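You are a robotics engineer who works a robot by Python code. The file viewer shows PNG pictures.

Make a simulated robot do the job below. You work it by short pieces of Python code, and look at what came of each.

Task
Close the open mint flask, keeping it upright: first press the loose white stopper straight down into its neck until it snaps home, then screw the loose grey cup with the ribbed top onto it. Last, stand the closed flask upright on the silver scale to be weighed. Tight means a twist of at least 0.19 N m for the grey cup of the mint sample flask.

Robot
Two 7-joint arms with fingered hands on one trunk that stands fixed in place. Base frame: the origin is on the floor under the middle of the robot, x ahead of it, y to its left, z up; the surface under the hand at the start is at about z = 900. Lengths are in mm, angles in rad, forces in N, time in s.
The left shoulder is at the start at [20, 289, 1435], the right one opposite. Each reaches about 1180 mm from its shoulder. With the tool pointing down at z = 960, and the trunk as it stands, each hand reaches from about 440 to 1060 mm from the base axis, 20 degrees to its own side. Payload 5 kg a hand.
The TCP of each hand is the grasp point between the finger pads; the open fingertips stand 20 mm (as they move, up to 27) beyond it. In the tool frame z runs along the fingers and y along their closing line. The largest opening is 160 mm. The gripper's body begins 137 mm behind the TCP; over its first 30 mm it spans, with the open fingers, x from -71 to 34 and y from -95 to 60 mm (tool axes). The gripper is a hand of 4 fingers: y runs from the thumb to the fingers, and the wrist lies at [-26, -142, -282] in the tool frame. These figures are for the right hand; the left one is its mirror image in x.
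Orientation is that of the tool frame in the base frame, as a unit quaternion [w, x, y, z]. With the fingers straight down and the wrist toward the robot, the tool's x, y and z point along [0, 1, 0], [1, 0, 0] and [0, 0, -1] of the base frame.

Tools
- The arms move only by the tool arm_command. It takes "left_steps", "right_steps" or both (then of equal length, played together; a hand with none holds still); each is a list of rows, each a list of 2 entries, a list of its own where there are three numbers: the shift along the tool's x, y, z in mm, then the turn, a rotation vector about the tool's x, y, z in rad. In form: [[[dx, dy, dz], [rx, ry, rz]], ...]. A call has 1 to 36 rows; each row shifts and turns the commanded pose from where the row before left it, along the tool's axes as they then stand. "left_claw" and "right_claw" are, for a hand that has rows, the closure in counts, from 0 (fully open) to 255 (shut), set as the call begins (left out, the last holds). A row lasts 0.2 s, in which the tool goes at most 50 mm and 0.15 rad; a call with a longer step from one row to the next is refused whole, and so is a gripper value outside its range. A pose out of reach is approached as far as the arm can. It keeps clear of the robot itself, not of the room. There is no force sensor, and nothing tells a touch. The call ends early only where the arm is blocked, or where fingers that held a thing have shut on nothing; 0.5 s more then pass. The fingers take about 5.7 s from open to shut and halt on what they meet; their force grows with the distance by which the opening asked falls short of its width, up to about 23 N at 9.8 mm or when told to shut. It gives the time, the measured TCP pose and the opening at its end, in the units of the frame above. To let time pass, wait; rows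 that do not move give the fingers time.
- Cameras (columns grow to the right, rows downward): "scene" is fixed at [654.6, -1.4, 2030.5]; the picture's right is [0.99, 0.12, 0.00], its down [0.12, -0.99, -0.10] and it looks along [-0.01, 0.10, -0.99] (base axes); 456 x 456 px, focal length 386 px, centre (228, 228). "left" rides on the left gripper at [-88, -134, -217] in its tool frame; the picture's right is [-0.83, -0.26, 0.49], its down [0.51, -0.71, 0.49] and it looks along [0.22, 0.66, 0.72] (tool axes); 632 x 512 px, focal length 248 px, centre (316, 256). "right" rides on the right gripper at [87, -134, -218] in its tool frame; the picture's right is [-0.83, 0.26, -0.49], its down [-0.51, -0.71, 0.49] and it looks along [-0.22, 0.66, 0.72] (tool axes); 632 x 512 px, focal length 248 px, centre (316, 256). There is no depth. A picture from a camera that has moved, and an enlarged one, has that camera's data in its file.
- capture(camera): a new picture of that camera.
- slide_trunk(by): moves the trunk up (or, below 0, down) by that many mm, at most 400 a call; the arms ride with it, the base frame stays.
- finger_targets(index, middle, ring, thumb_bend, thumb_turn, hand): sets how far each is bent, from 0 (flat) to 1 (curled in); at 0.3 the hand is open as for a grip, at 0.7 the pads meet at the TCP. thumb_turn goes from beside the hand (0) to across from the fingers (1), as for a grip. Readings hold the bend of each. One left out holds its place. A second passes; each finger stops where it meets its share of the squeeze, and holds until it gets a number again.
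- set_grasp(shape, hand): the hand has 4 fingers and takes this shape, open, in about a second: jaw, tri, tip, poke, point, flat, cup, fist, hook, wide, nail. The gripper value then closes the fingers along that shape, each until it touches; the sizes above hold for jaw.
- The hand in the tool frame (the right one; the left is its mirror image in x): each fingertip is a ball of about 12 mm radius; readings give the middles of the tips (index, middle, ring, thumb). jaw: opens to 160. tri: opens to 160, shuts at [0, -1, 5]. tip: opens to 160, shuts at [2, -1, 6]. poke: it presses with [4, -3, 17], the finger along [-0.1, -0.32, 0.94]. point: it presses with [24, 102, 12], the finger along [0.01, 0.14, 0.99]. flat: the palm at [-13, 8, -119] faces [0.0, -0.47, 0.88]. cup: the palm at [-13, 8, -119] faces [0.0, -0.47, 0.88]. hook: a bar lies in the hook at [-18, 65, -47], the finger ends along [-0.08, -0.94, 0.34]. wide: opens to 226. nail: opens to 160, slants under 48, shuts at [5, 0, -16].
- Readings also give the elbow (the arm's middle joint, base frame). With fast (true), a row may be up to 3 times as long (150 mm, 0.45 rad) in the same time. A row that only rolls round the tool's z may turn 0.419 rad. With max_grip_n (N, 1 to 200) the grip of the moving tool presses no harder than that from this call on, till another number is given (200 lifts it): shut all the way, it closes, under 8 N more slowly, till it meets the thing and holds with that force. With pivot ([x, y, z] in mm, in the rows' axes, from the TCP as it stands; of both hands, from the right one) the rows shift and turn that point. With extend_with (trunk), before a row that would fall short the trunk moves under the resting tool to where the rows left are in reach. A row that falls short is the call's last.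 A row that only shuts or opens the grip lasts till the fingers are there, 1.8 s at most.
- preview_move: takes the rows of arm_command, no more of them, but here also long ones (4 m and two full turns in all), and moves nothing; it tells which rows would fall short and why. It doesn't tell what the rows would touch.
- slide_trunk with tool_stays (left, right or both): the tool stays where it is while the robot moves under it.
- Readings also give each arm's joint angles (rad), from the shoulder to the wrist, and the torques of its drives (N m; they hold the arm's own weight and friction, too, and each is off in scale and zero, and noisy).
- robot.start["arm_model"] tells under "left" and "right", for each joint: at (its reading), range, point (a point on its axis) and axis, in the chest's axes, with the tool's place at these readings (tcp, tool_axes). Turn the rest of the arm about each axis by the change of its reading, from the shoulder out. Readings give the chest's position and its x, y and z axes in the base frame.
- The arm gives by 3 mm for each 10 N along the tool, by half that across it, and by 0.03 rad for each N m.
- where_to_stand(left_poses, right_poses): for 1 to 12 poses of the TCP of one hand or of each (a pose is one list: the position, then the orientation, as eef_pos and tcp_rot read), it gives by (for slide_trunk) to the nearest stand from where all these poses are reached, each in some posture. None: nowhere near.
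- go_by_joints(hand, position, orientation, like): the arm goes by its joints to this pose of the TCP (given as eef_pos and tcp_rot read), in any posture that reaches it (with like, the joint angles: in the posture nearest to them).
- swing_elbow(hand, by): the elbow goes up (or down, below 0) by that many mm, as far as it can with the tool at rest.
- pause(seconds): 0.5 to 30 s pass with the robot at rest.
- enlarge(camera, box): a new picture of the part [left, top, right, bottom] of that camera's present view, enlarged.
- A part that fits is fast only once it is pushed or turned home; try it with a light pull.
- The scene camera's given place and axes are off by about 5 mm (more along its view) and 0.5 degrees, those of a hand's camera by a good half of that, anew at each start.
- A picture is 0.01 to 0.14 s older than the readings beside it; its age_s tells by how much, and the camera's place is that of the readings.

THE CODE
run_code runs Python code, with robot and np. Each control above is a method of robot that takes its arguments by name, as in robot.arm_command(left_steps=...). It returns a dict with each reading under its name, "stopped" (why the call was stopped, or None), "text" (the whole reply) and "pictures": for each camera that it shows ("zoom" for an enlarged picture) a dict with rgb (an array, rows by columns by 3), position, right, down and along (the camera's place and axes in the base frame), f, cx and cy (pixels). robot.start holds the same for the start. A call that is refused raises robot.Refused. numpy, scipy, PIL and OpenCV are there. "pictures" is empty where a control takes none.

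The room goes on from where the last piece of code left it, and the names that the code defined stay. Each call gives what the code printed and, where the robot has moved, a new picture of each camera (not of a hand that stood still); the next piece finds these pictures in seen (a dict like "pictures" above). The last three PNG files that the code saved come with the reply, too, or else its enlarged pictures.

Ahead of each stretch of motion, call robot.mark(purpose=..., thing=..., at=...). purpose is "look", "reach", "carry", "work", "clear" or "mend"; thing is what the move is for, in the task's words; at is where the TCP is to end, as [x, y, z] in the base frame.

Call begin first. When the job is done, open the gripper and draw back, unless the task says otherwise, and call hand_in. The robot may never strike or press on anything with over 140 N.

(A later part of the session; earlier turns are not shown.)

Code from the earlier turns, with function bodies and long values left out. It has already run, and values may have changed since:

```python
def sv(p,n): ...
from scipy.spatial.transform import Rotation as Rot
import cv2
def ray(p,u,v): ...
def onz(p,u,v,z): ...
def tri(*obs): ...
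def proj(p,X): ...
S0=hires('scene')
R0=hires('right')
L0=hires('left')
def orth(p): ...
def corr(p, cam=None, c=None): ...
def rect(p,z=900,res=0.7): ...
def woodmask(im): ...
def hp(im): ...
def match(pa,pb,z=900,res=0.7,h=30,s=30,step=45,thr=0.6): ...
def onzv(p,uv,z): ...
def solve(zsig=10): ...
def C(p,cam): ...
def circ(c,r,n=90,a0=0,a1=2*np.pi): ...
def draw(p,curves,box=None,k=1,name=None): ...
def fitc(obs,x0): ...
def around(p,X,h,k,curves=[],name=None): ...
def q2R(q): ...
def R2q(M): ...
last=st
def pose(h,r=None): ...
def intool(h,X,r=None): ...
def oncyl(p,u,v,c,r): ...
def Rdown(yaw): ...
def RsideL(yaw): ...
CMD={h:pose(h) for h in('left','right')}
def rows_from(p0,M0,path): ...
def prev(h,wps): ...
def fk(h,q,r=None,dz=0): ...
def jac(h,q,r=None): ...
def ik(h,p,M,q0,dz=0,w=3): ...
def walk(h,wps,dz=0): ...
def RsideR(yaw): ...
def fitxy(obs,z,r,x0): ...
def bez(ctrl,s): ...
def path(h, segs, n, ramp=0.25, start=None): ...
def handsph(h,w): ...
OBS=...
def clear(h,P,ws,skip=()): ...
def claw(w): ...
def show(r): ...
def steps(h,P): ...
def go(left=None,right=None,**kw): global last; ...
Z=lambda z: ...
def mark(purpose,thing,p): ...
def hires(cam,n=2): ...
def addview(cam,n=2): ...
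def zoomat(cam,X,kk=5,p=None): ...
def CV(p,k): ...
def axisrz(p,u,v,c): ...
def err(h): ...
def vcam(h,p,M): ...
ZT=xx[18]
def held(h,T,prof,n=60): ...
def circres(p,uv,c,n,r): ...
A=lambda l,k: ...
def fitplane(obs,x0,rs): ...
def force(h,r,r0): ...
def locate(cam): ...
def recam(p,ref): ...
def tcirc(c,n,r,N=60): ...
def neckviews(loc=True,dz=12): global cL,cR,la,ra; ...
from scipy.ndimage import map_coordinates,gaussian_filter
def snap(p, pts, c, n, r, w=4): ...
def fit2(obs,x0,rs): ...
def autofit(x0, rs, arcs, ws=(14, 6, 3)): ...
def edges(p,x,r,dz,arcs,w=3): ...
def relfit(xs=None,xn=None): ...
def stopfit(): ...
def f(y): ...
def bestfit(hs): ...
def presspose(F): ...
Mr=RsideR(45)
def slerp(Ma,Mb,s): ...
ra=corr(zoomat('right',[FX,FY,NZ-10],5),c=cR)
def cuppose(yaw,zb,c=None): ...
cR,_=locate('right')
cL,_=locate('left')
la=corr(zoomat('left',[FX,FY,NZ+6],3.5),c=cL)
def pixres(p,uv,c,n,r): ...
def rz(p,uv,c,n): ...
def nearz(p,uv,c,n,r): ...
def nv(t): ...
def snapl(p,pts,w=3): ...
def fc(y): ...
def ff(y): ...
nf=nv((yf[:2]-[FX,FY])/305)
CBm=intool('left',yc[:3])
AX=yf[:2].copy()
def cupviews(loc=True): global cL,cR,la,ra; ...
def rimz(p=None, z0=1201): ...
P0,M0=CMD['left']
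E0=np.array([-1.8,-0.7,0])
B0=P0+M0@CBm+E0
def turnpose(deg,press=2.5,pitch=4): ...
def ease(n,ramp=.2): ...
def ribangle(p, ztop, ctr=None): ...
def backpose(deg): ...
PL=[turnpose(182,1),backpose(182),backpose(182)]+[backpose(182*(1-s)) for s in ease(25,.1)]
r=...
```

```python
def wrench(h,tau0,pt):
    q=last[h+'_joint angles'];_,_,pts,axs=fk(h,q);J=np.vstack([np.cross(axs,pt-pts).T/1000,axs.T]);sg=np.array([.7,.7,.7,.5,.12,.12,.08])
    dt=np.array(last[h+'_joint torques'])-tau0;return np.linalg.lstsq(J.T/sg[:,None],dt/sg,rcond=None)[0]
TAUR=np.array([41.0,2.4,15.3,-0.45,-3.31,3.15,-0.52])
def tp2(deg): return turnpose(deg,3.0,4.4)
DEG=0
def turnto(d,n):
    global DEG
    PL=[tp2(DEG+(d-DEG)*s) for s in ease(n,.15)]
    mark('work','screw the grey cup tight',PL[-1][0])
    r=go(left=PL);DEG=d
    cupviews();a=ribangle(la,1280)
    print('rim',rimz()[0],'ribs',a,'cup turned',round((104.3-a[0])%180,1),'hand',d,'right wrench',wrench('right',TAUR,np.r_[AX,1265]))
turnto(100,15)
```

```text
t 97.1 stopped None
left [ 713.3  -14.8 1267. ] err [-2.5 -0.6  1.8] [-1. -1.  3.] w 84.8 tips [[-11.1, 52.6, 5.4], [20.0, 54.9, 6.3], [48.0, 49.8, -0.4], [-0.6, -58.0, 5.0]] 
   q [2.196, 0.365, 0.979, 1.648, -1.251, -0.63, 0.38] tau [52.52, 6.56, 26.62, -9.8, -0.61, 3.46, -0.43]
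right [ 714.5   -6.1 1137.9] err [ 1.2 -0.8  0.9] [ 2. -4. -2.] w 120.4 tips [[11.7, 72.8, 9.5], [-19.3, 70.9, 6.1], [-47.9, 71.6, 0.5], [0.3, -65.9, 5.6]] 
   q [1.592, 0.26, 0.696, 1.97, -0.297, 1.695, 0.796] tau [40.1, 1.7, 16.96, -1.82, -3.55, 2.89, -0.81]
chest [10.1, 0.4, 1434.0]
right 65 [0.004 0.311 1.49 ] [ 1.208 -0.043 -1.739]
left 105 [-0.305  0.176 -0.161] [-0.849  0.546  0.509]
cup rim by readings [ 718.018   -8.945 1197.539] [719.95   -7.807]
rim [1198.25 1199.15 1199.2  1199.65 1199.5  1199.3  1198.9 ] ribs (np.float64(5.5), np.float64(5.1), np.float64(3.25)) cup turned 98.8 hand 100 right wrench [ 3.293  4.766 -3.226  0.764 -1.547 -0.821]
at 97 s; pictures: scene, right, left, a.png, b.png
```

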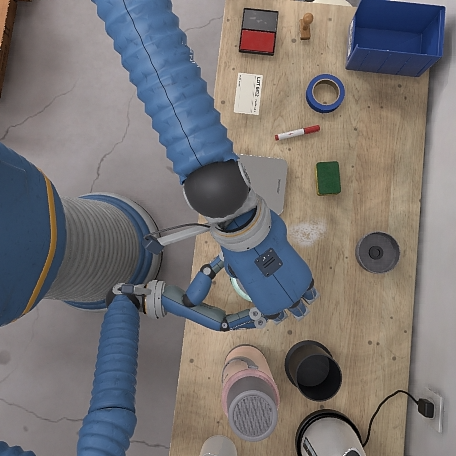

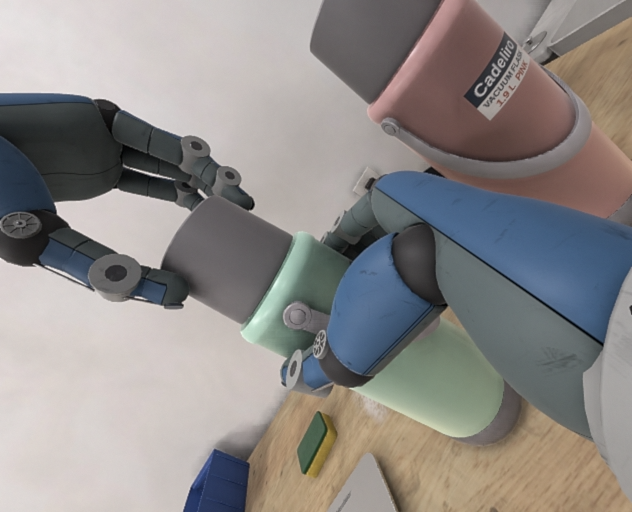

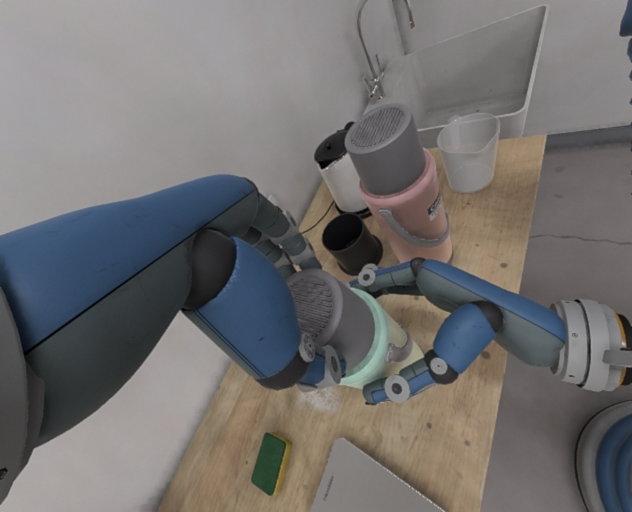

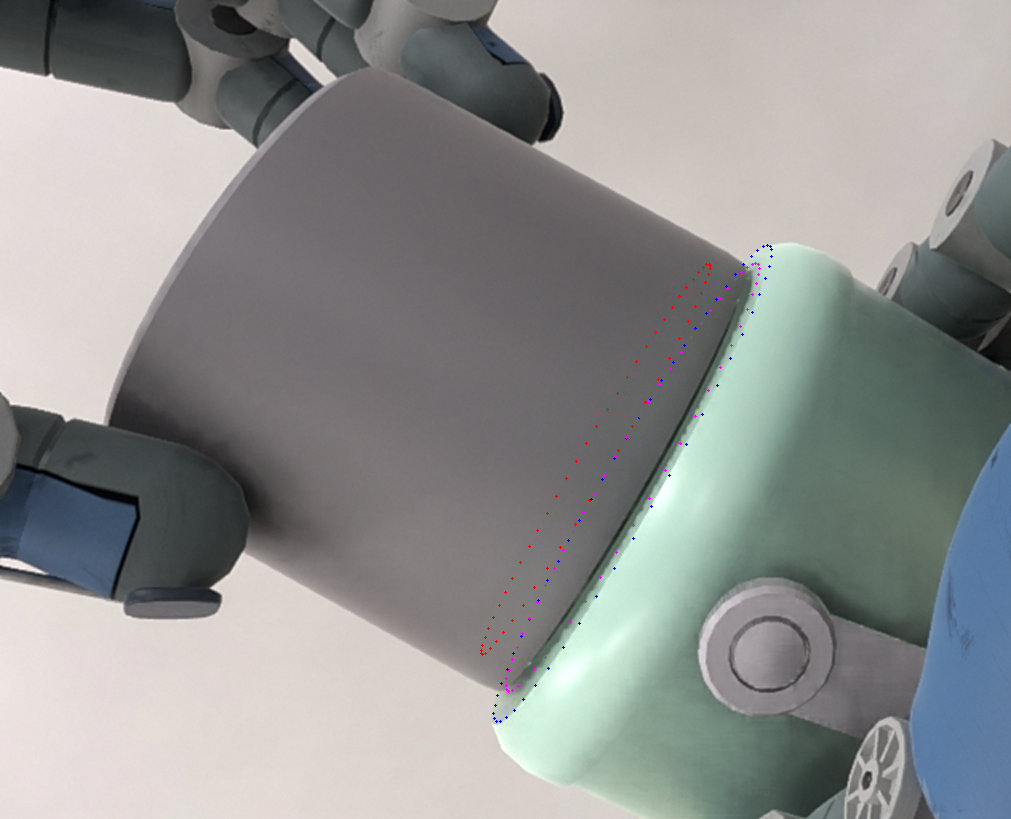

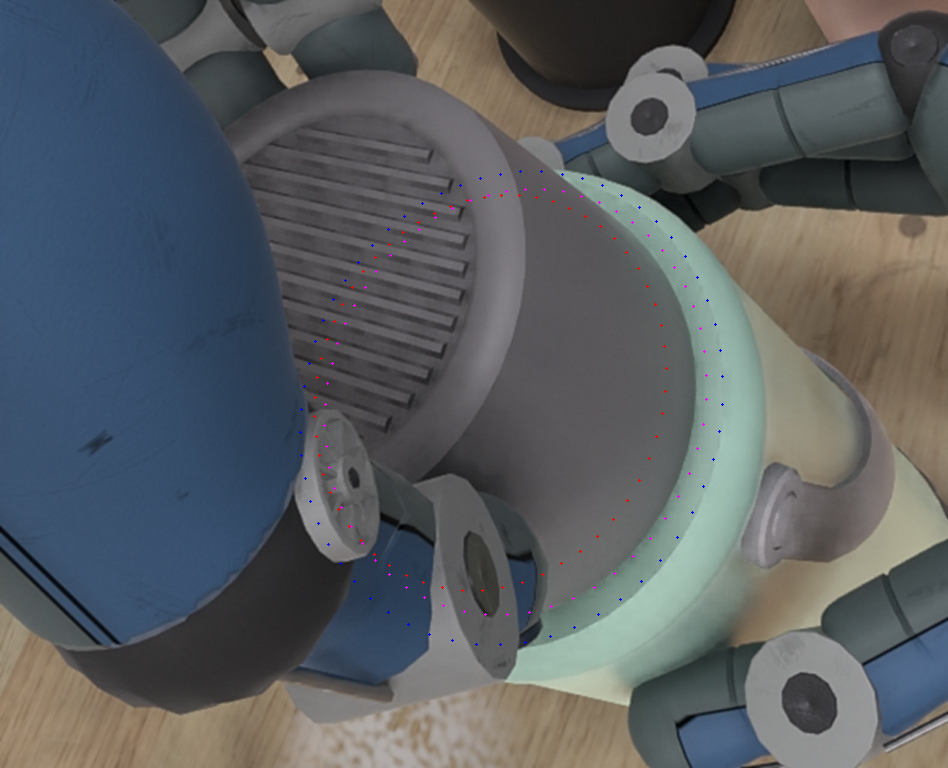

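```python
turnto(140,7)
```

```text
t 98.9 stopped None
left [ 710.5   -9.6 1266. ] err [-2.9  0.3  1.3] [ 3. -2. -1.] w 84.7 tips [[-11.1, 52.6, 5.4], [20.0, 54.9, 6.3], [48.0, 49.8, -0.4], [-0.6, -58.0, 5.0]] 
   q [1.866, 0.415, 1.377, 1.351, -0.925, -1.023, -0.689] tau [56.27, 3.6, 30.12, -4.67, 1.15, 2.62, -0.59]
right [ 714.6   -6.  1137.7] err [ 1.3 -0.7  0.7] [ 1. -6. -4.] w 119.4 tips [[11.7, 72.8, 9.5], [-19.3, 70.9, 6.1], [-47.9, 71.6, 0.5], [0.3, -65.9, 5.6]] 
   q [1.592, 0.258, 0.696, 1.97, -0.297, 1.698, 0.794] tau [40.15, 1.16, 15.98, -0.95, -3.54, 2.88, -0.57]
chest [10.6, 0.6, 1434.2]
right 65 [0.337 0.321 0.3  ] [ 1.794  0.708 -2.236]
left 67 [ 0.29   0.924 -0.64 ] [-0.76   0.949  0.216]
cup rim by readings [ 717.707   -7.853 1196.528] [719.95   -7.807]
rim [1197.9  1198.35 1198.35 1198.7  1198.55 1198.5  1198.1 ] ribs (np.float64(144.5), np.float64(5.0), np.float64(4.42)) cup turned 139.8 hand 140 right wrench [ 1.369  3.575 -2.798  0.76  -1.064 -0.637]
at 99 s; pictures: scene, left, a.png, b.png
```

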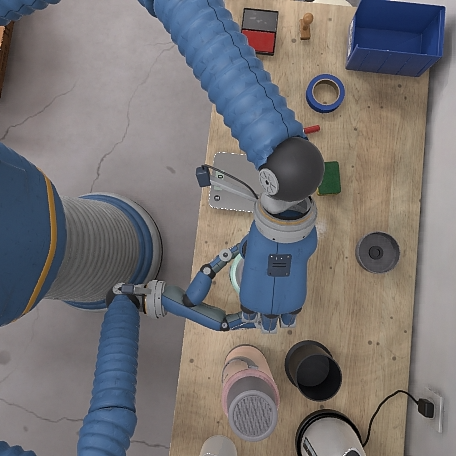

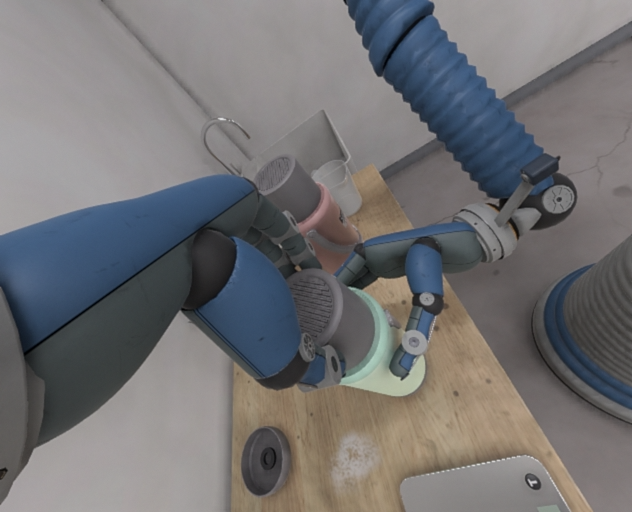

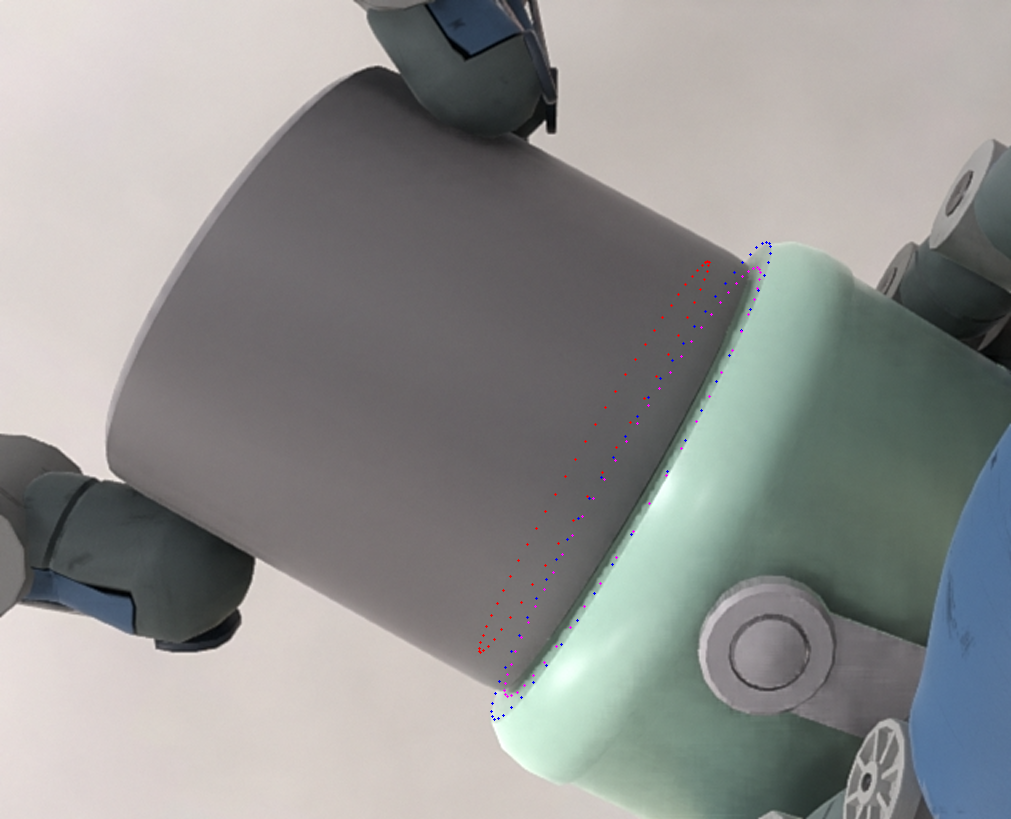

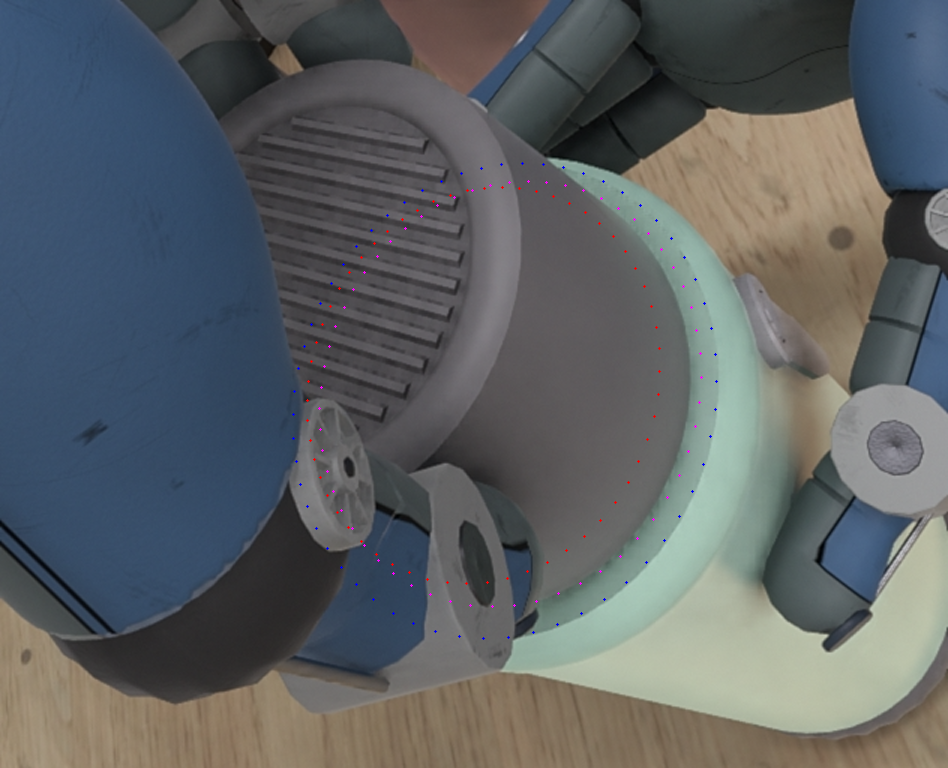

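```python
turnto(170,6)
```

```text
t 100.6 stopped None
left [ 711.7   -5.4 1266.7] err [-2.1  0.8  2.3] [ 0.  6. 13.] w 84.3 tips [[-11.1, 52.6, 5.4], [20.0, 54.9, 6.3], [48.0, 49.8, -0.4], [-2.5, -58.4, 4.8]] 
   q [1.773, 0.255, 1.48, 1.004, -0.78, -1.428, -1.279] tau [60.68, 5.02, 26.86, -4.03, 2.11, 0.99, -0.72]
right [ 714.7   -6.  1137.8] err [ 1.4 -0.7  0.8] [-1. -5. -8.] w 119.4 tips [[10.8, 73.3, 8.7], [-19.3, 70.9, 6.1], [-47.4, 71.5, 0.4], [0.3, -65.9, 5.6]] 
   q [1.59, 0.257, 0.7, 1.972, -0.293, 1.702, 0.791] tau [40.87, 2.0, 15.18, -0.93, -3.23, 3.02, -0.6]
chest [10.7, 0.5, 1434.4]
right 64 [-0.16   0.538  1.167] [ 2.857 -2.163 -1.515]
left 109 [ 0.673  1.029 -0.729] [-1.1   -0.586 -1.344]
cup rim by readings [ 718.02    -7.438 1197.15 ] [719.95   -7.807]
rim [1198.2  1198.6  1198.8  1199.2  1198.75 1198.7  1198.3 ] ribs (np.float64(117.4), np.float64(5.0), np.float64(4.65)) cup turned 166.9 hand 170 right wrench [ 1.219  1.246 -1.27   0.209 -0.456 -0.232]
at 101 s; pictures: scene, left, a.png, b.png
```

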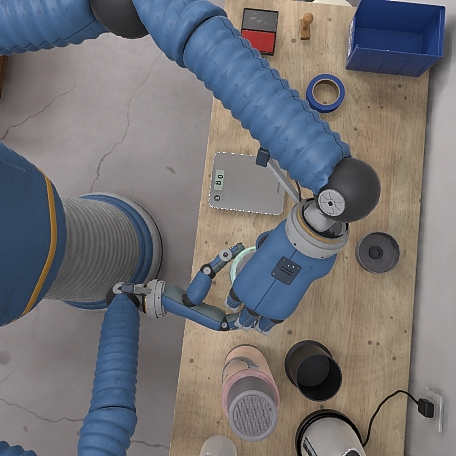

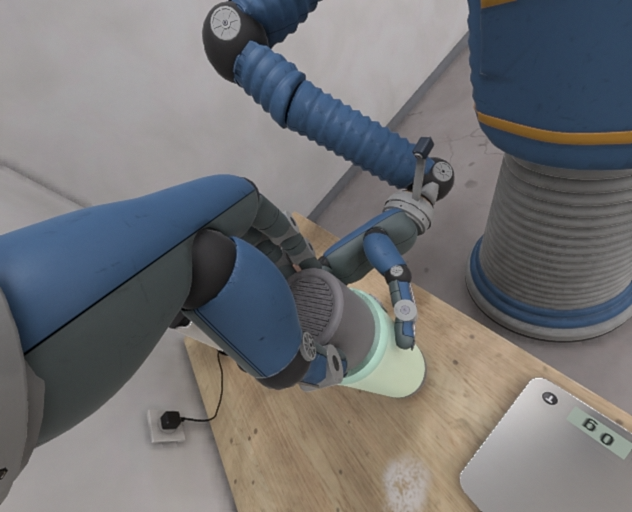

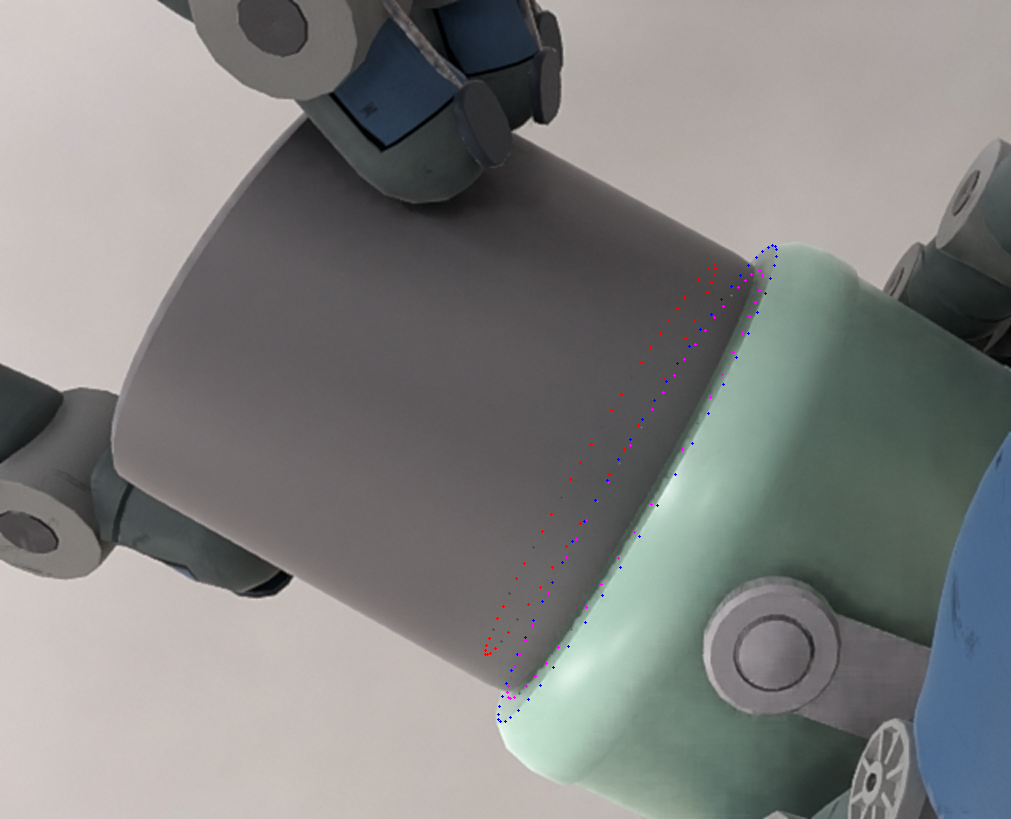

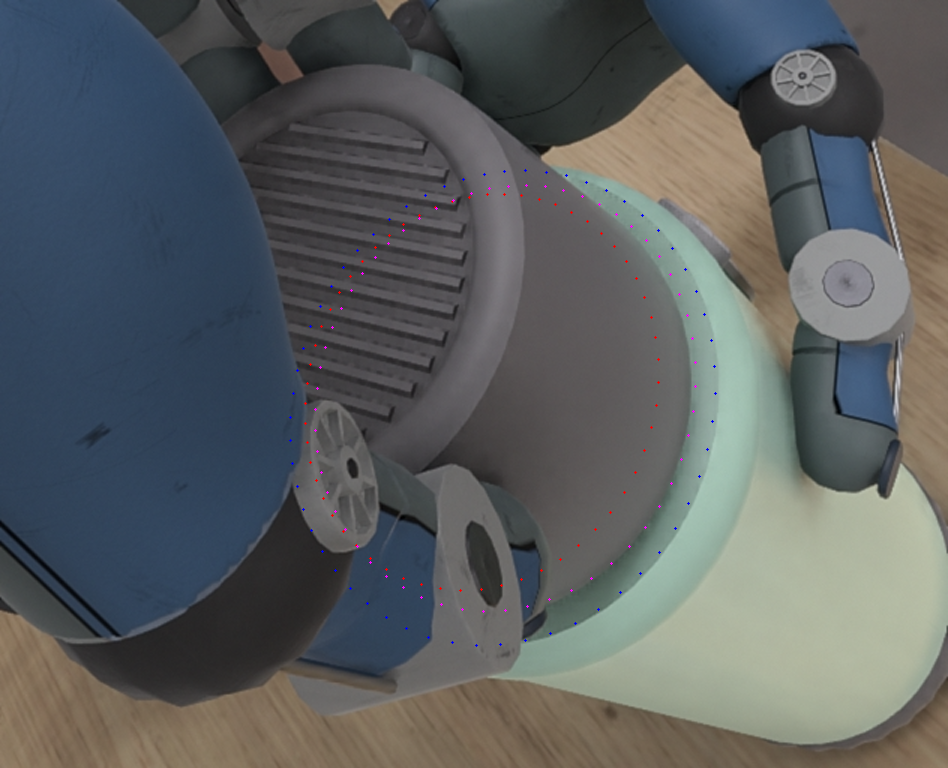

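```python
turnto(180,4)
```

```text
t 101.7 stopped None
left [ 712.8   -4.6 1266.8] err [-1.5  0.4  2.5] [ 2.  2. 14.] w 84.0 tips [[-10.3, 53.2, 6.2], [19.9, 54.7, 5.8], [48.0, 49.8, -0.4], [-2.4, -56.2, 4.3]] 
   q [1.761, 0.178, 1.487, 0.867, -0.763, -1.569, -1.459] tau [61.01, 4.47, 24.26, -3.23, 2.11, 1.01, -0.98]
right [ 715.1   -6.5 1137.9] err [ 1.8 -1.2  0.9] [ -0.  -3. -13.] w 118.9 tips [[9.7, 74.5, 9.4], [-19.3, 70.9, 6.1], [-47.4, 71.5, 0.4], [0.3, -65.9, 5.6]] 
   q [1.59, 0.257, 0.702, 1.97, -0.288, 1.703, 0.789] tau [39.91, 1.5, 16.11, -1.06, -3.62, 2.73, -0.65]
chest [10.5, 0.4, 1434.4]
right 62 [-0.066  1.084  0.075] [ 1.88   0.467 -0.969]
left 100 [ 0.865  1.185 -0.246] [-4.426 -0.153  0.412]
cup rim by readings [ 718.822   -7.695 1197.262] [719.95   -7.807]
rim [1198.4  1198.65 1198.7  1199.05 1198.5  1198.3  1197.9 ] ribs (np.float64(110.2), np.float64(5.0), np.float64(5.19)) cup turned 174.1 hand 180 right wrench [ 1.85   3.272 -3.052  0.649 -1.18  -0.34 ]
at 102 s; pictures: scene, left, a.png, b.png
```

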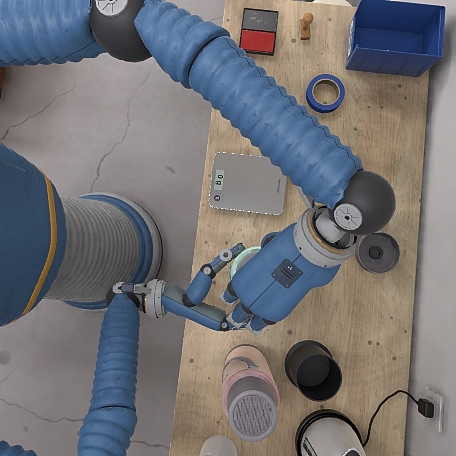

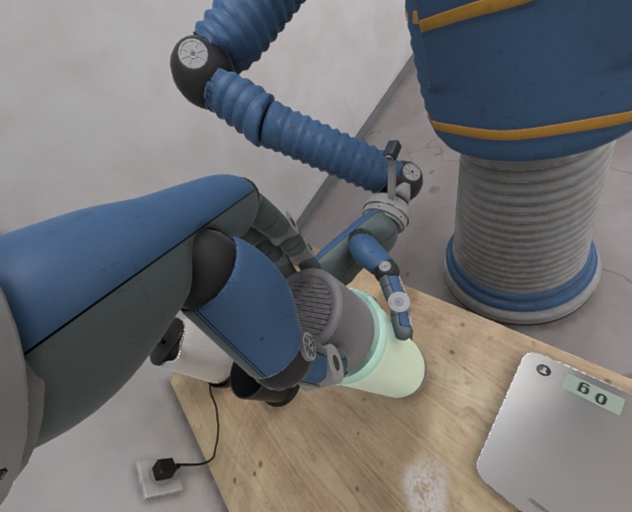

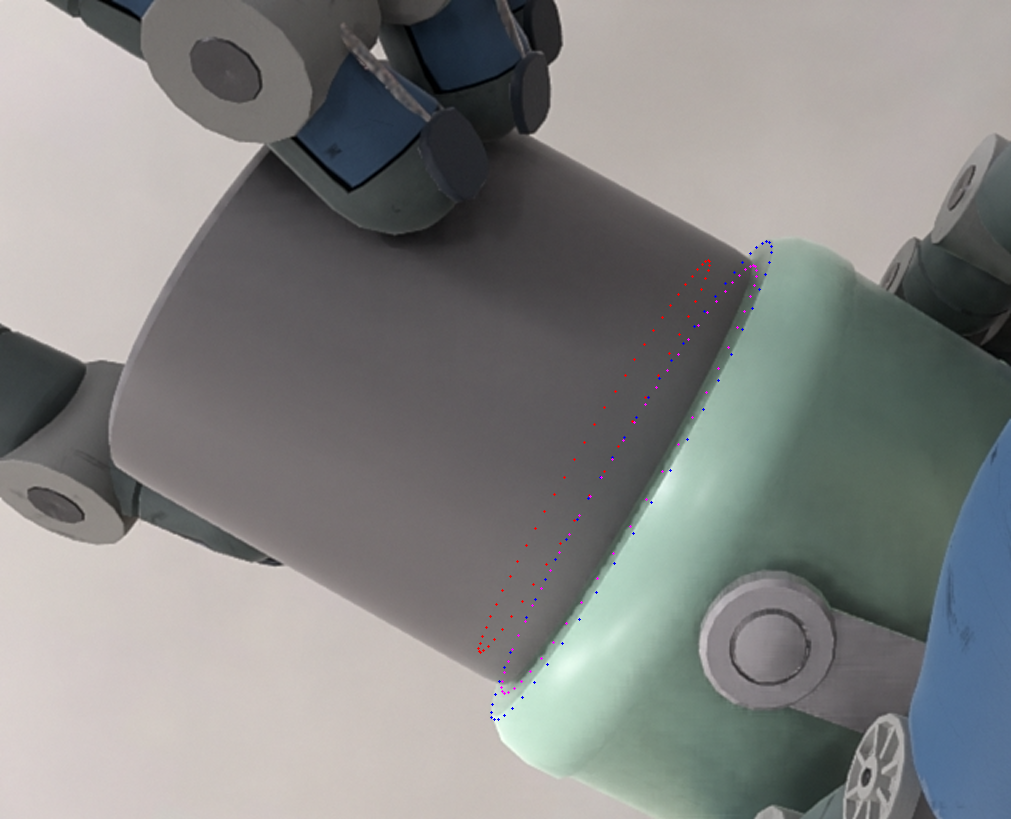

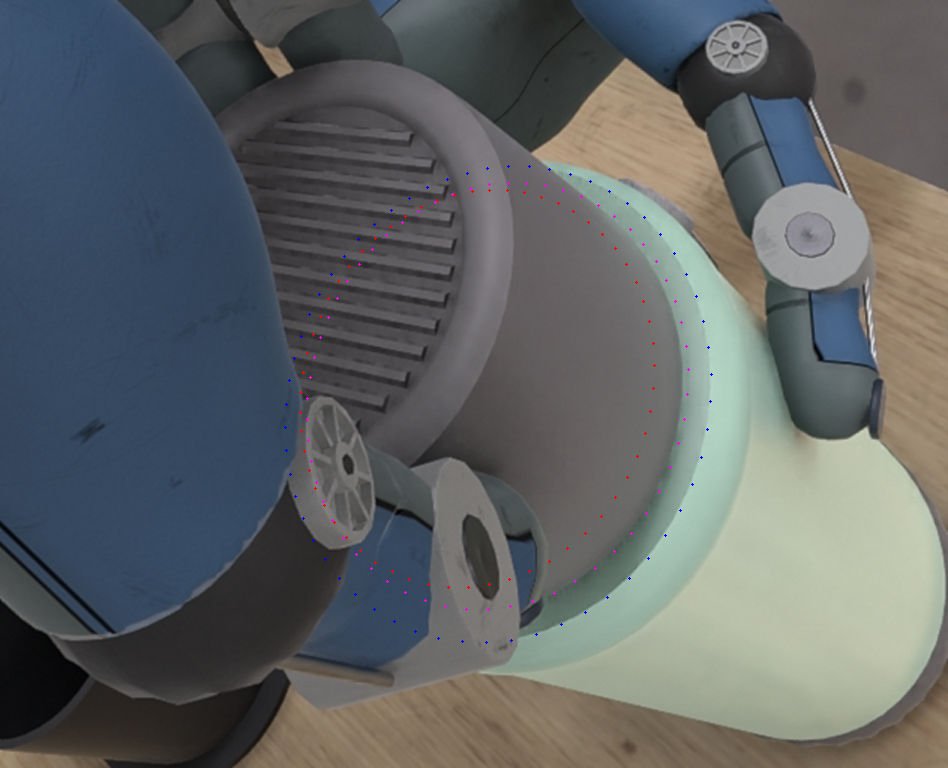

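```python
print('left wrench',wrench('left',np.array([57.56, 4.83, 21.74, -4.08, 1.29, 1.38, -0.88]),np.r_[AX,1265]))
print(robot.preview_move(left_steps=rows_from(*CMD['left'],[tp2(188)]))['text'])
turnto(188,3)
```

```text
left wrench [-4.918  0.817  4.746 -0.205 -1.116  0.22 ]
every row is in reach
left fingertips at the last pose, as now bent (base frame): [[670.0, -37.0, 1259.0], [690.0, -58.0, 1259.0], [715.0, -73.0, 1265.0], [750.0, 38.0, 1260.0]]
t 103.0 stopped None
left [ 712.6   -2.1 1266.3] err [-2.3  2.1  2.1] [ 2.  5. 11.] w 83.7 tips [[-10.3, 53.2, 6.2], [19.9, 54.7, 5.8], [48.0, 49.8, -0.4], [-1.7, -57.2, 3.9]] 
   q [1.752, 0.103, 1.484, 0.735, -0.757, -1.696, -1.611] tau [61.85, 4.17, 22.73, -2.95, 2.23, 0.72, -1.03]
right [ 715.7   -7.5 1138.5] err [ 2.4 -2.2  1.5] [ -3.  -3. -16.] w 118.8 tips [[9.7, 74.5, 9.4], [-19.3, 70.9, 6.1], [-47.4, 71.5, 0.4], [0.3, -65.9, 5.6]] 
   q [1.59, 0.257, 0.703, 1.97, -0.284, 1.707, 0.789] tau [39.38, 0.94, 15.79, 0.56, -3.8, 2.85, -0.84]
chest [10.8, 0.4, 1434.3]
right 62 [-1.105  0.573  1.095] [ 2.112  0.395 -1.796]
left 84 [ 0.886  0.142 -1.109] [-3.472  2.063 -0.554]
cup rim by readings [ 717.832   -6.002 1196.739] [719.95   -7.807]
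rim [1199.05 1199.   1198.9  1198.95 1198.65 1198.4  1197.9 ] ribs (np.float64(106.2), np.float64(5.0), np.float64(5.31)) cup turned 178.1 hand 188 right wrench [-2.324  2.459 -1.665  0.233 -0.37  -0.418]
at 103 s; pictures: scene, left, a.png, b.png
```

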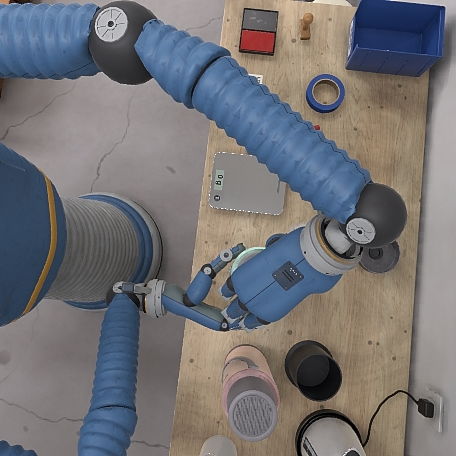

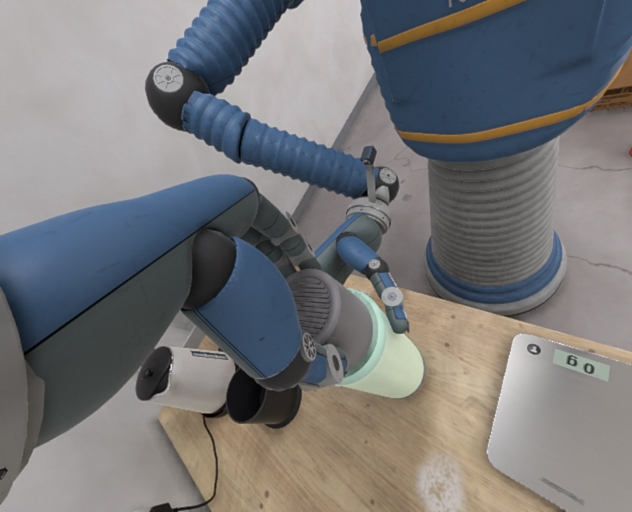

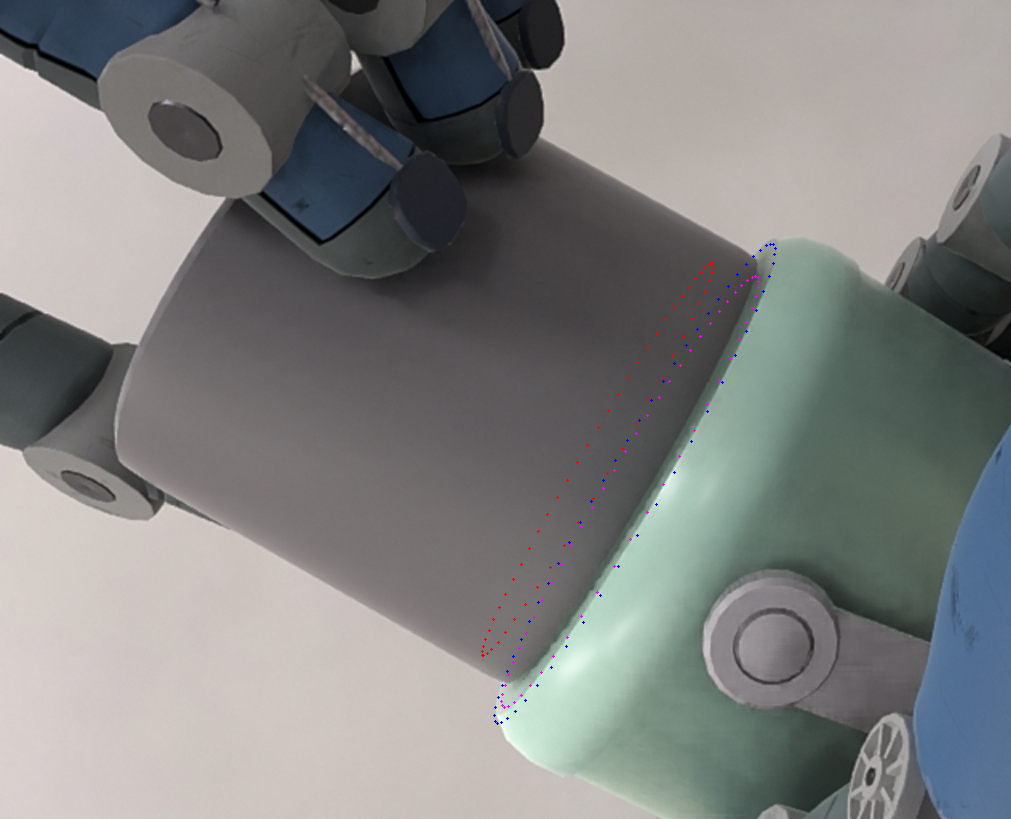

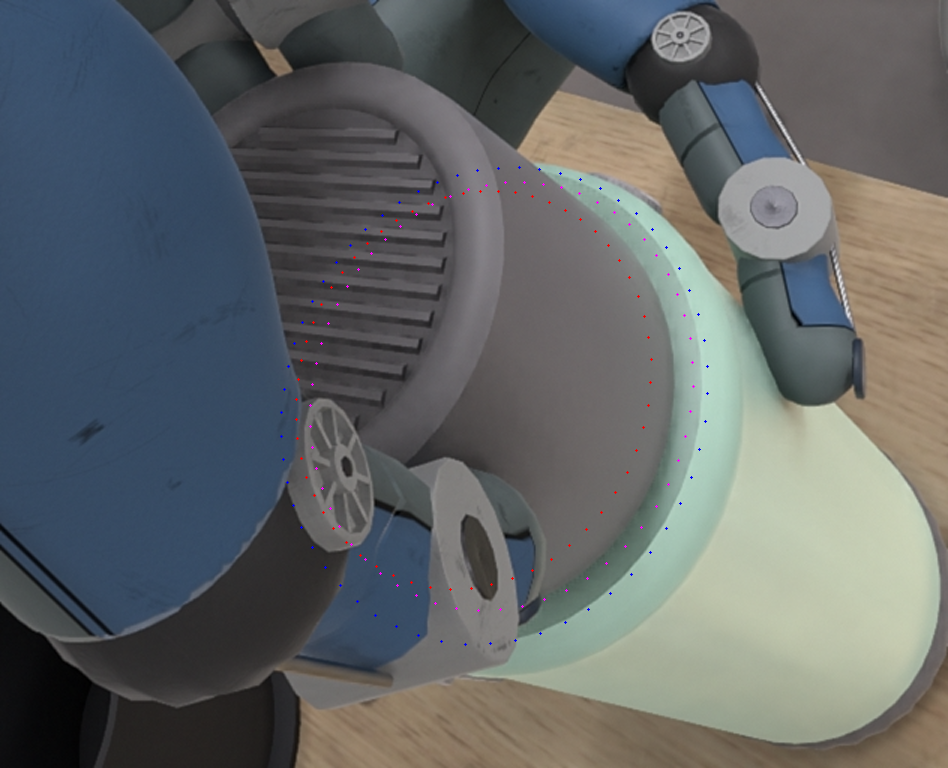

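```python
tL,tR=np.array(last['left_joint torques']),np.array(last['right_joint torques']);bL,bR=pose('left')[1],pose('right')[1];oR,oL=orth(ra),orth(la)
mark('clear','let go of the grey cup',CMD['left'][0])
go(left=[CMD['left']],left_claw=claw(116))
cupviews()
print('spring-back left',Rot.from_matrix(pose('left')[1]@bL.T).as_rotvec()*1000,Rot.from_matrix(orth(la)@oL.T).as_rotvec()*1000,'right',Rot.from_matrix(pose('right')[1]@bR.T).as_rotvec()*1000,Rot.from_matrix(orth(ra)@oR.T).as_rotvec()*1000)
print(wrench('left',tL,np.r_[AX,1265]),wrench('right',tR,np.r_[AX,1265]),ribangle(la,1280),rimz()[0])
```

```text
t 104.6 stopped None
left [ 713.2   -4.  1265.8] err [-1.7  0.2  1.6] [ 2.  3. -1.] w 115.3 tips [[-11.0, 69.7, 5.7], [18.6, 69.5, 6.8], [48.1, 70.7, -0.2], [1.2, -71.5, 4.1]] 
   q [1.752, 0.094, 1.484, 0.723, -0.759, -1.707, -1.625] tau [63.72, 6.97, 22.42, -4.41, 2.17, -0.03, -0.53]
right [ 714.5   -6.7 1137.9] err [ 1.2 -1.4  0.9] [-3. -4. -6.] w 118.8 tips [[11.9, 73.2, 8.3], [-19.3, 70.9, 6.1], [-47.4, 71.5, 0.4], [0.3, -65.9, 5.6]] 
   q [1.592, 0.258, 0.698, 1.972, -0.293, 1.7, 0.792] tau [40.69, 2.51, 15.25, -0.76, -3.38, 3.02, -0.69]
chest [11.0, 0.0, 1434.3]
right 64 [-0.641  1.36  -0.262] [ 0.986  0.    -2.696]
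left 78 [ 0.242 -0.567 -1.039] [-0.352  0.24   0.404]
cup rim by readings [ 718.513   -8.017 1196.252] [719.95   -7.807]
spring-back left [ -0.691  -1.889 -12.635] [ -0.401   0.376 -14.309] right [ 0.516 -1.296  9.462] [ 0.93  -0.372 11.373]
[ 1.675  3.114  3.283 -0.018  0.852  0.106] [ 3.076 -2.253  0.737 -0.288 -0.028  0.583] (np.float64(106.1), np.float64(5.0), np.float64(5.79)) [1198.   1198.25 1198.35 1198.55 1198.3  1198.2  1197.85]
at 105 s; pictures: scene, left, a.png, b.png
```

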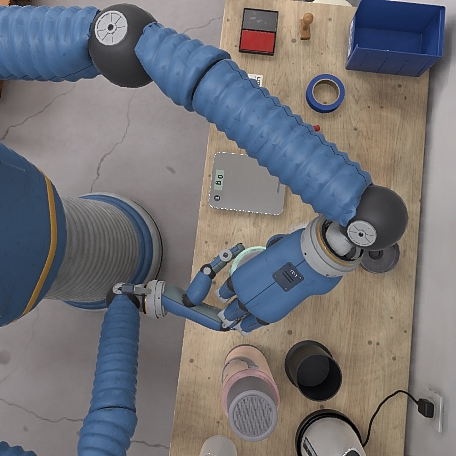

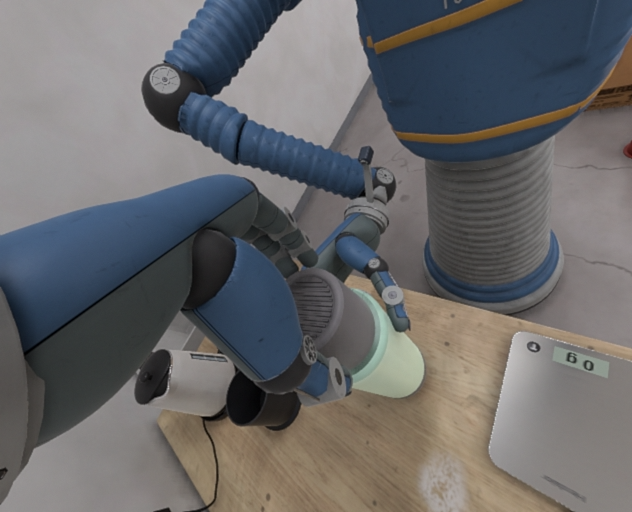

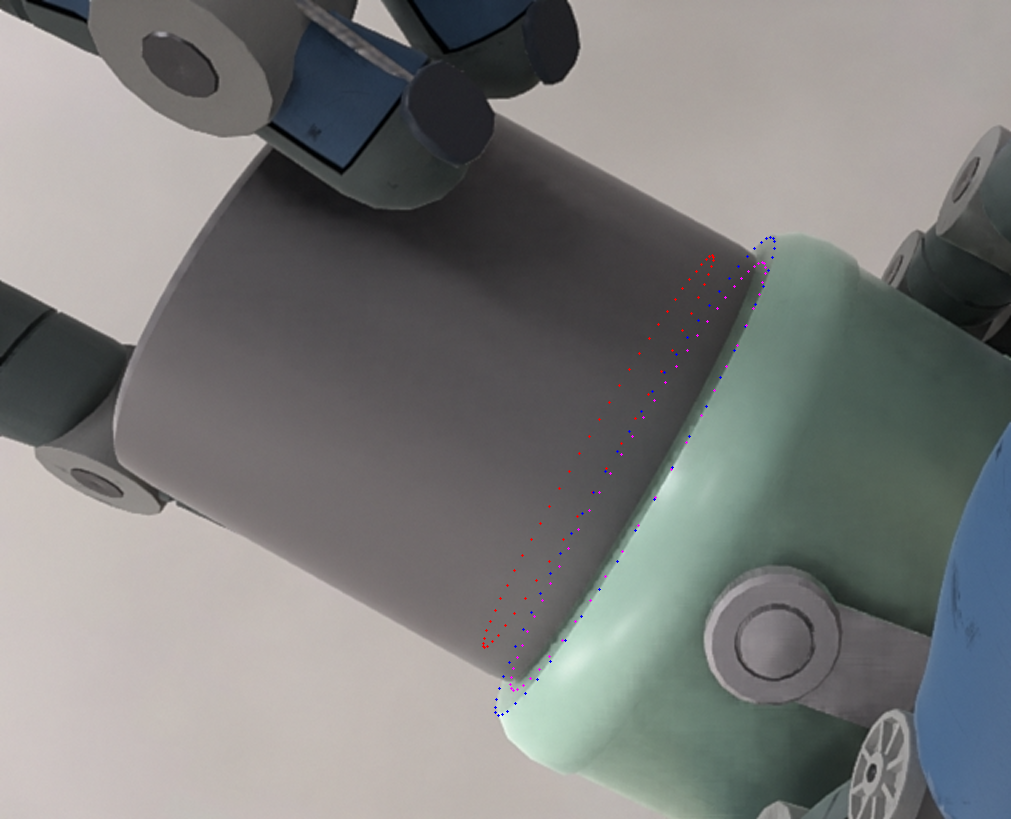

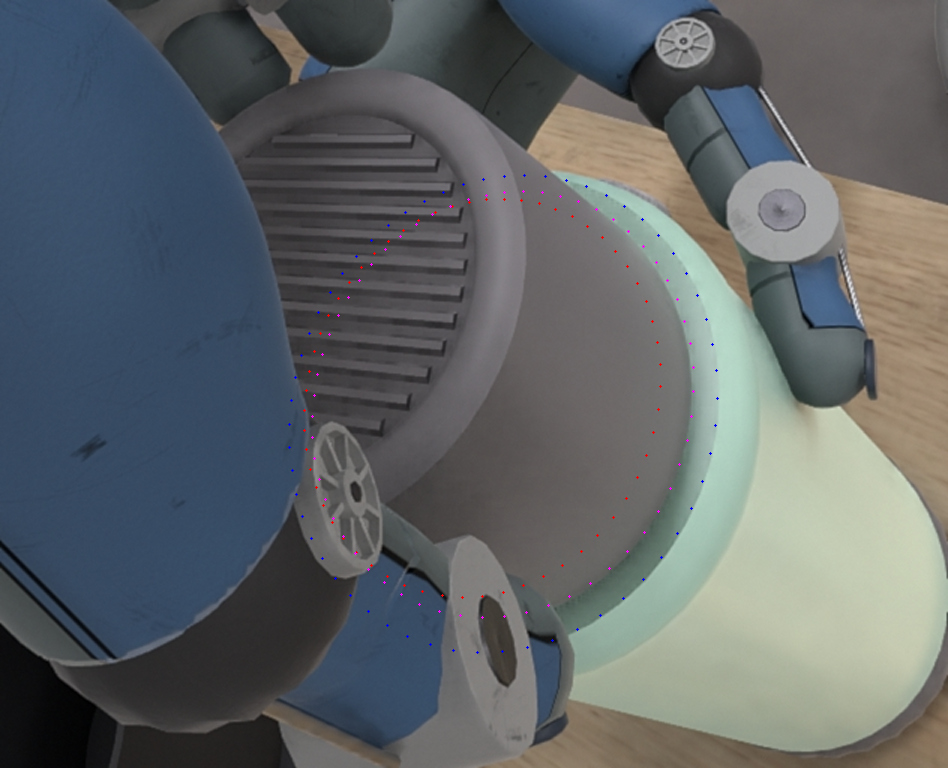

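```python
S,R,L=C(S0,'scene'),CV(R0,0),CV(L0,1);k=2528/2143
print('T',tri((S,868,792.5),(L,1799.5*k,1287*k),(R,26*k,992*k)),'disp',tri((S,889,761),(L,1739*k,1283*k)),tri((S,897,681),(L,1634*k,1322*k)))
E=np.array([onz(S,*uv,919) for uv in [(880,608),(1130,634),(1151,660),(1134,835),(1110,859),(857,830),(836,803),(857,630)]]);print(E[:,:2].min(0),E[:,:2].max(0))
SC=np.array([690,(E[:,1].min()+E[:,1].max())/2])
pl,Ml_=CMD['left']
PL=path('left',[[(pl+Z(100),Ml_),(pl+[0,30,150],Rdown(-120)),(np.array([730,450,1400.]),Rdown(-45))]],18,.2)
OBS['cup']=(*AX,50,1282)
print(steps('left',PL),[clear('left',[q_],116)['cup'][0] for q_ in PL[:8]])
FB=intool('right',[*AX,ZT]);FBc=(np.r_[AX,ZT]-CMD['right'][0])@Mr;print(FB,FBc)
pr=CMD['right'][0]
PR=[CMD['right']]*12+path('right',[[(pr+Z(45),Mr)]],6,.4)
Mr2=RsideR(58);dst=np.r_[SC,919]-Mr2@FBc
r=robot.preview_move(left_steps=rows_from(*CMD['left'],PL+[PL[-1]]*3),right_steps=rows_from(*CMD['right'],PR+[(dst+Z(26),Mr2),(dst,Mr2),(dst-125*Mr2[:,2],Mr2)]));print(r['text'])
if 'every row is in reach' in r['text']:
    mark('clear','left hand away from the grey cup',PL[-1][0])
    go(left=PL,left_claw=0)
    TAUR=np.array(last['right_joint torques'])
    mark('carry','closed mint flask to the silver scale',PR[-1][0])
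    go(right=PR[12:]);print(force('right',last,TAUR))
```

```text
T (array([595.6, 195.9, 919.9]), [0.0, 0.3, 0.3]) disp (array([607.5, 220.6, 919.9]), [0.7, 0.7]) (array([607.5, 280.6, 921.3]), [0.3, 0.3])
[573.16  167.042] [791.781 335.371]
(np.float64(38.1), np.float64(0.117)) [3, 7, 21, 48, 66, 76, 84, 98]
[-237.872    3.428    2.861] [-236.949    6.495    2.958]
every row is in reach
left fingertips at the last pose, as now bent (base frame): [[769.0, 392.0, 1396.0], [791.0, 413.0, 1395.0], [812.0, 433.0, 1403.0], [677.0, 500.0, 1399.0]]
right fingertips at the last pose, as now bent (base frame): [[684.0, 114.0, 1168.0], [681.0, 112.0, 1138.0], [679.0, 108.0, 1109.0], [565.0, 184.0, 1156.0]]
t 109.5 stopped None
left [ 727.4  448.3 1400.9] err [-2.6 -1.7  0.9] [6. 2. 0.] w 153.2 tips [[-11.4, 91.8, 5.3], [18.9, 92.3, 5.2], [48.2, 93.2, 1.3], [0.0, -93.7, 3.0]] 
   q [2.136, 1.016, 1.306, 1.335, -1.054, -1.272, -0.478] tau [48.95, -15.17, 30.66, -5.38, 0.9, 3.37, -0.51]
right [ 715.4   -4.6 1137.9] err [2.1 0.7 0.9] [-3. -4. -4.] w 118.0 tips [[10.9, 74.1, 9.1], [-19.3, 70.9, 6.1], [-48.3, 71.5, 1.0], [0.3, -65.9, 5.6]] 
   q [1.592, 0.262, 0.695, 1.97, -0.3, 1.693, 0.796] tau [40.23, 1.14, 15.31, -0.97, -3.26, 2.92, -0.58]
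chest [10.5, 3.7, 1433.7]
t 111.6 stopped None
left [ 727.6  448.2 1400.9] err [-2.4 -1.8  0.9] [5. 4. 0.] w 153.2 tips [[-11.4, 91.8, 5.3], [18.9, 92.3, 5.2], [48.2, 93.2, 1.3], [0.0, -93.7, 3.0]] 
   q [2.138, 1.018, 1.306, 1.339, -1.054, -1.272, -0.476] tau [48.15, -14.45, 30.98, -4.91, 0.87, 3.44, -0.48]
right [ 714.    -7.1 1182.7] err [ 0.7 -1.8  0.7] [-2.  1. -0.] w 119.9 tips [[10.5, 74.2, 9.4], [-20.2, 71.1, 6.6], [-48.3, 71.5, 1.0], [-3.1, -66.2, 5.0]] 
   q [1.674, 0.293, 0.724, 2.053, -0.255, 1.682, 0.764] tau [46.74, 2.25, 21.89, -2.45, -5.79, 5.7, 0.0]
chest [12.4, 4.2, 1434.4]
[-0.134 -0.385 11.246]
at 112 s; pictures: scene, right, left
```

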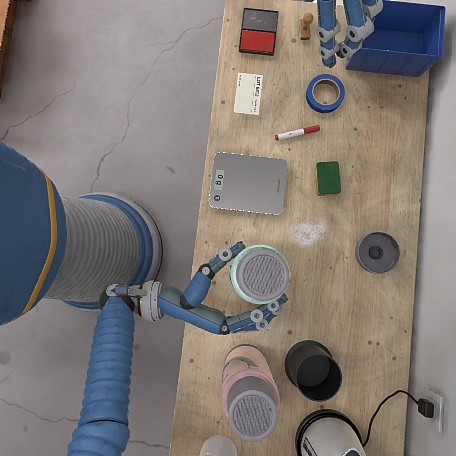

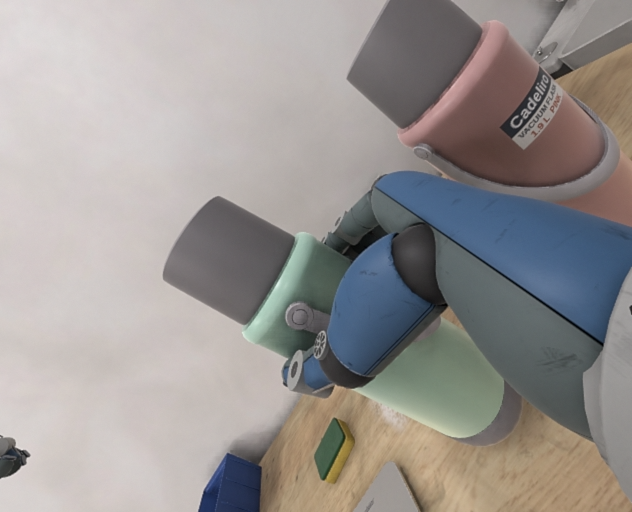

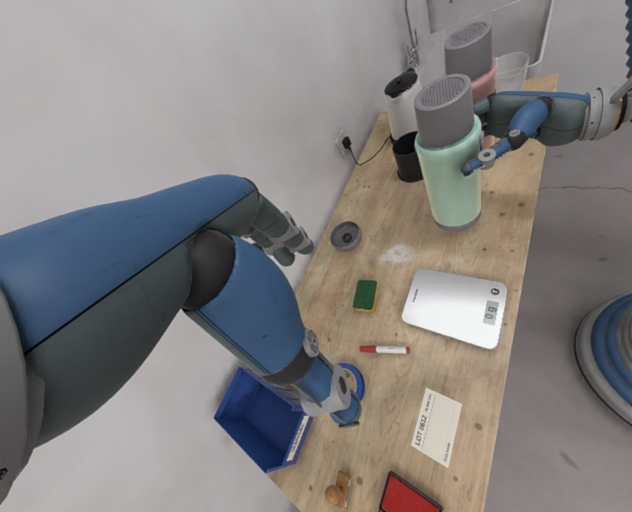

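```python
def flaskviews(base=None):
    global cR,cL
    cR,pr_=locate('right');cL,pl_=locate('left')
    p,M=pose('right');b=p+M@FB if base is None else np.array(base,float)
    cur=[circ(b,57.5),circ(b+Z(285),61.3),circ(b+Z(379),46.8)];print('base',b)
    draw(corr(pr_,c=cR),cur,[280,340,1200,1024],1.1,'a.png')
    draw(corr(zoomat('left',b+Z(200),2.0),c=cL),cur,k=1.5,name='b.png');draw(C(zoomat('scene',b+Z(300),3.5),'scene'),cur,k=1.5,name='c.png')
flaskviews()
```

```text
right 61 [-0.876  0.211  0.842] [ 1.446  0.211 -0.832]
left 274 [-1.014  0.082 -0.642] [1.223 0.832 0.826]
base [718.265  -7.943 944.826]
at 123 s; pictures: a.png, b.png, c.png
```

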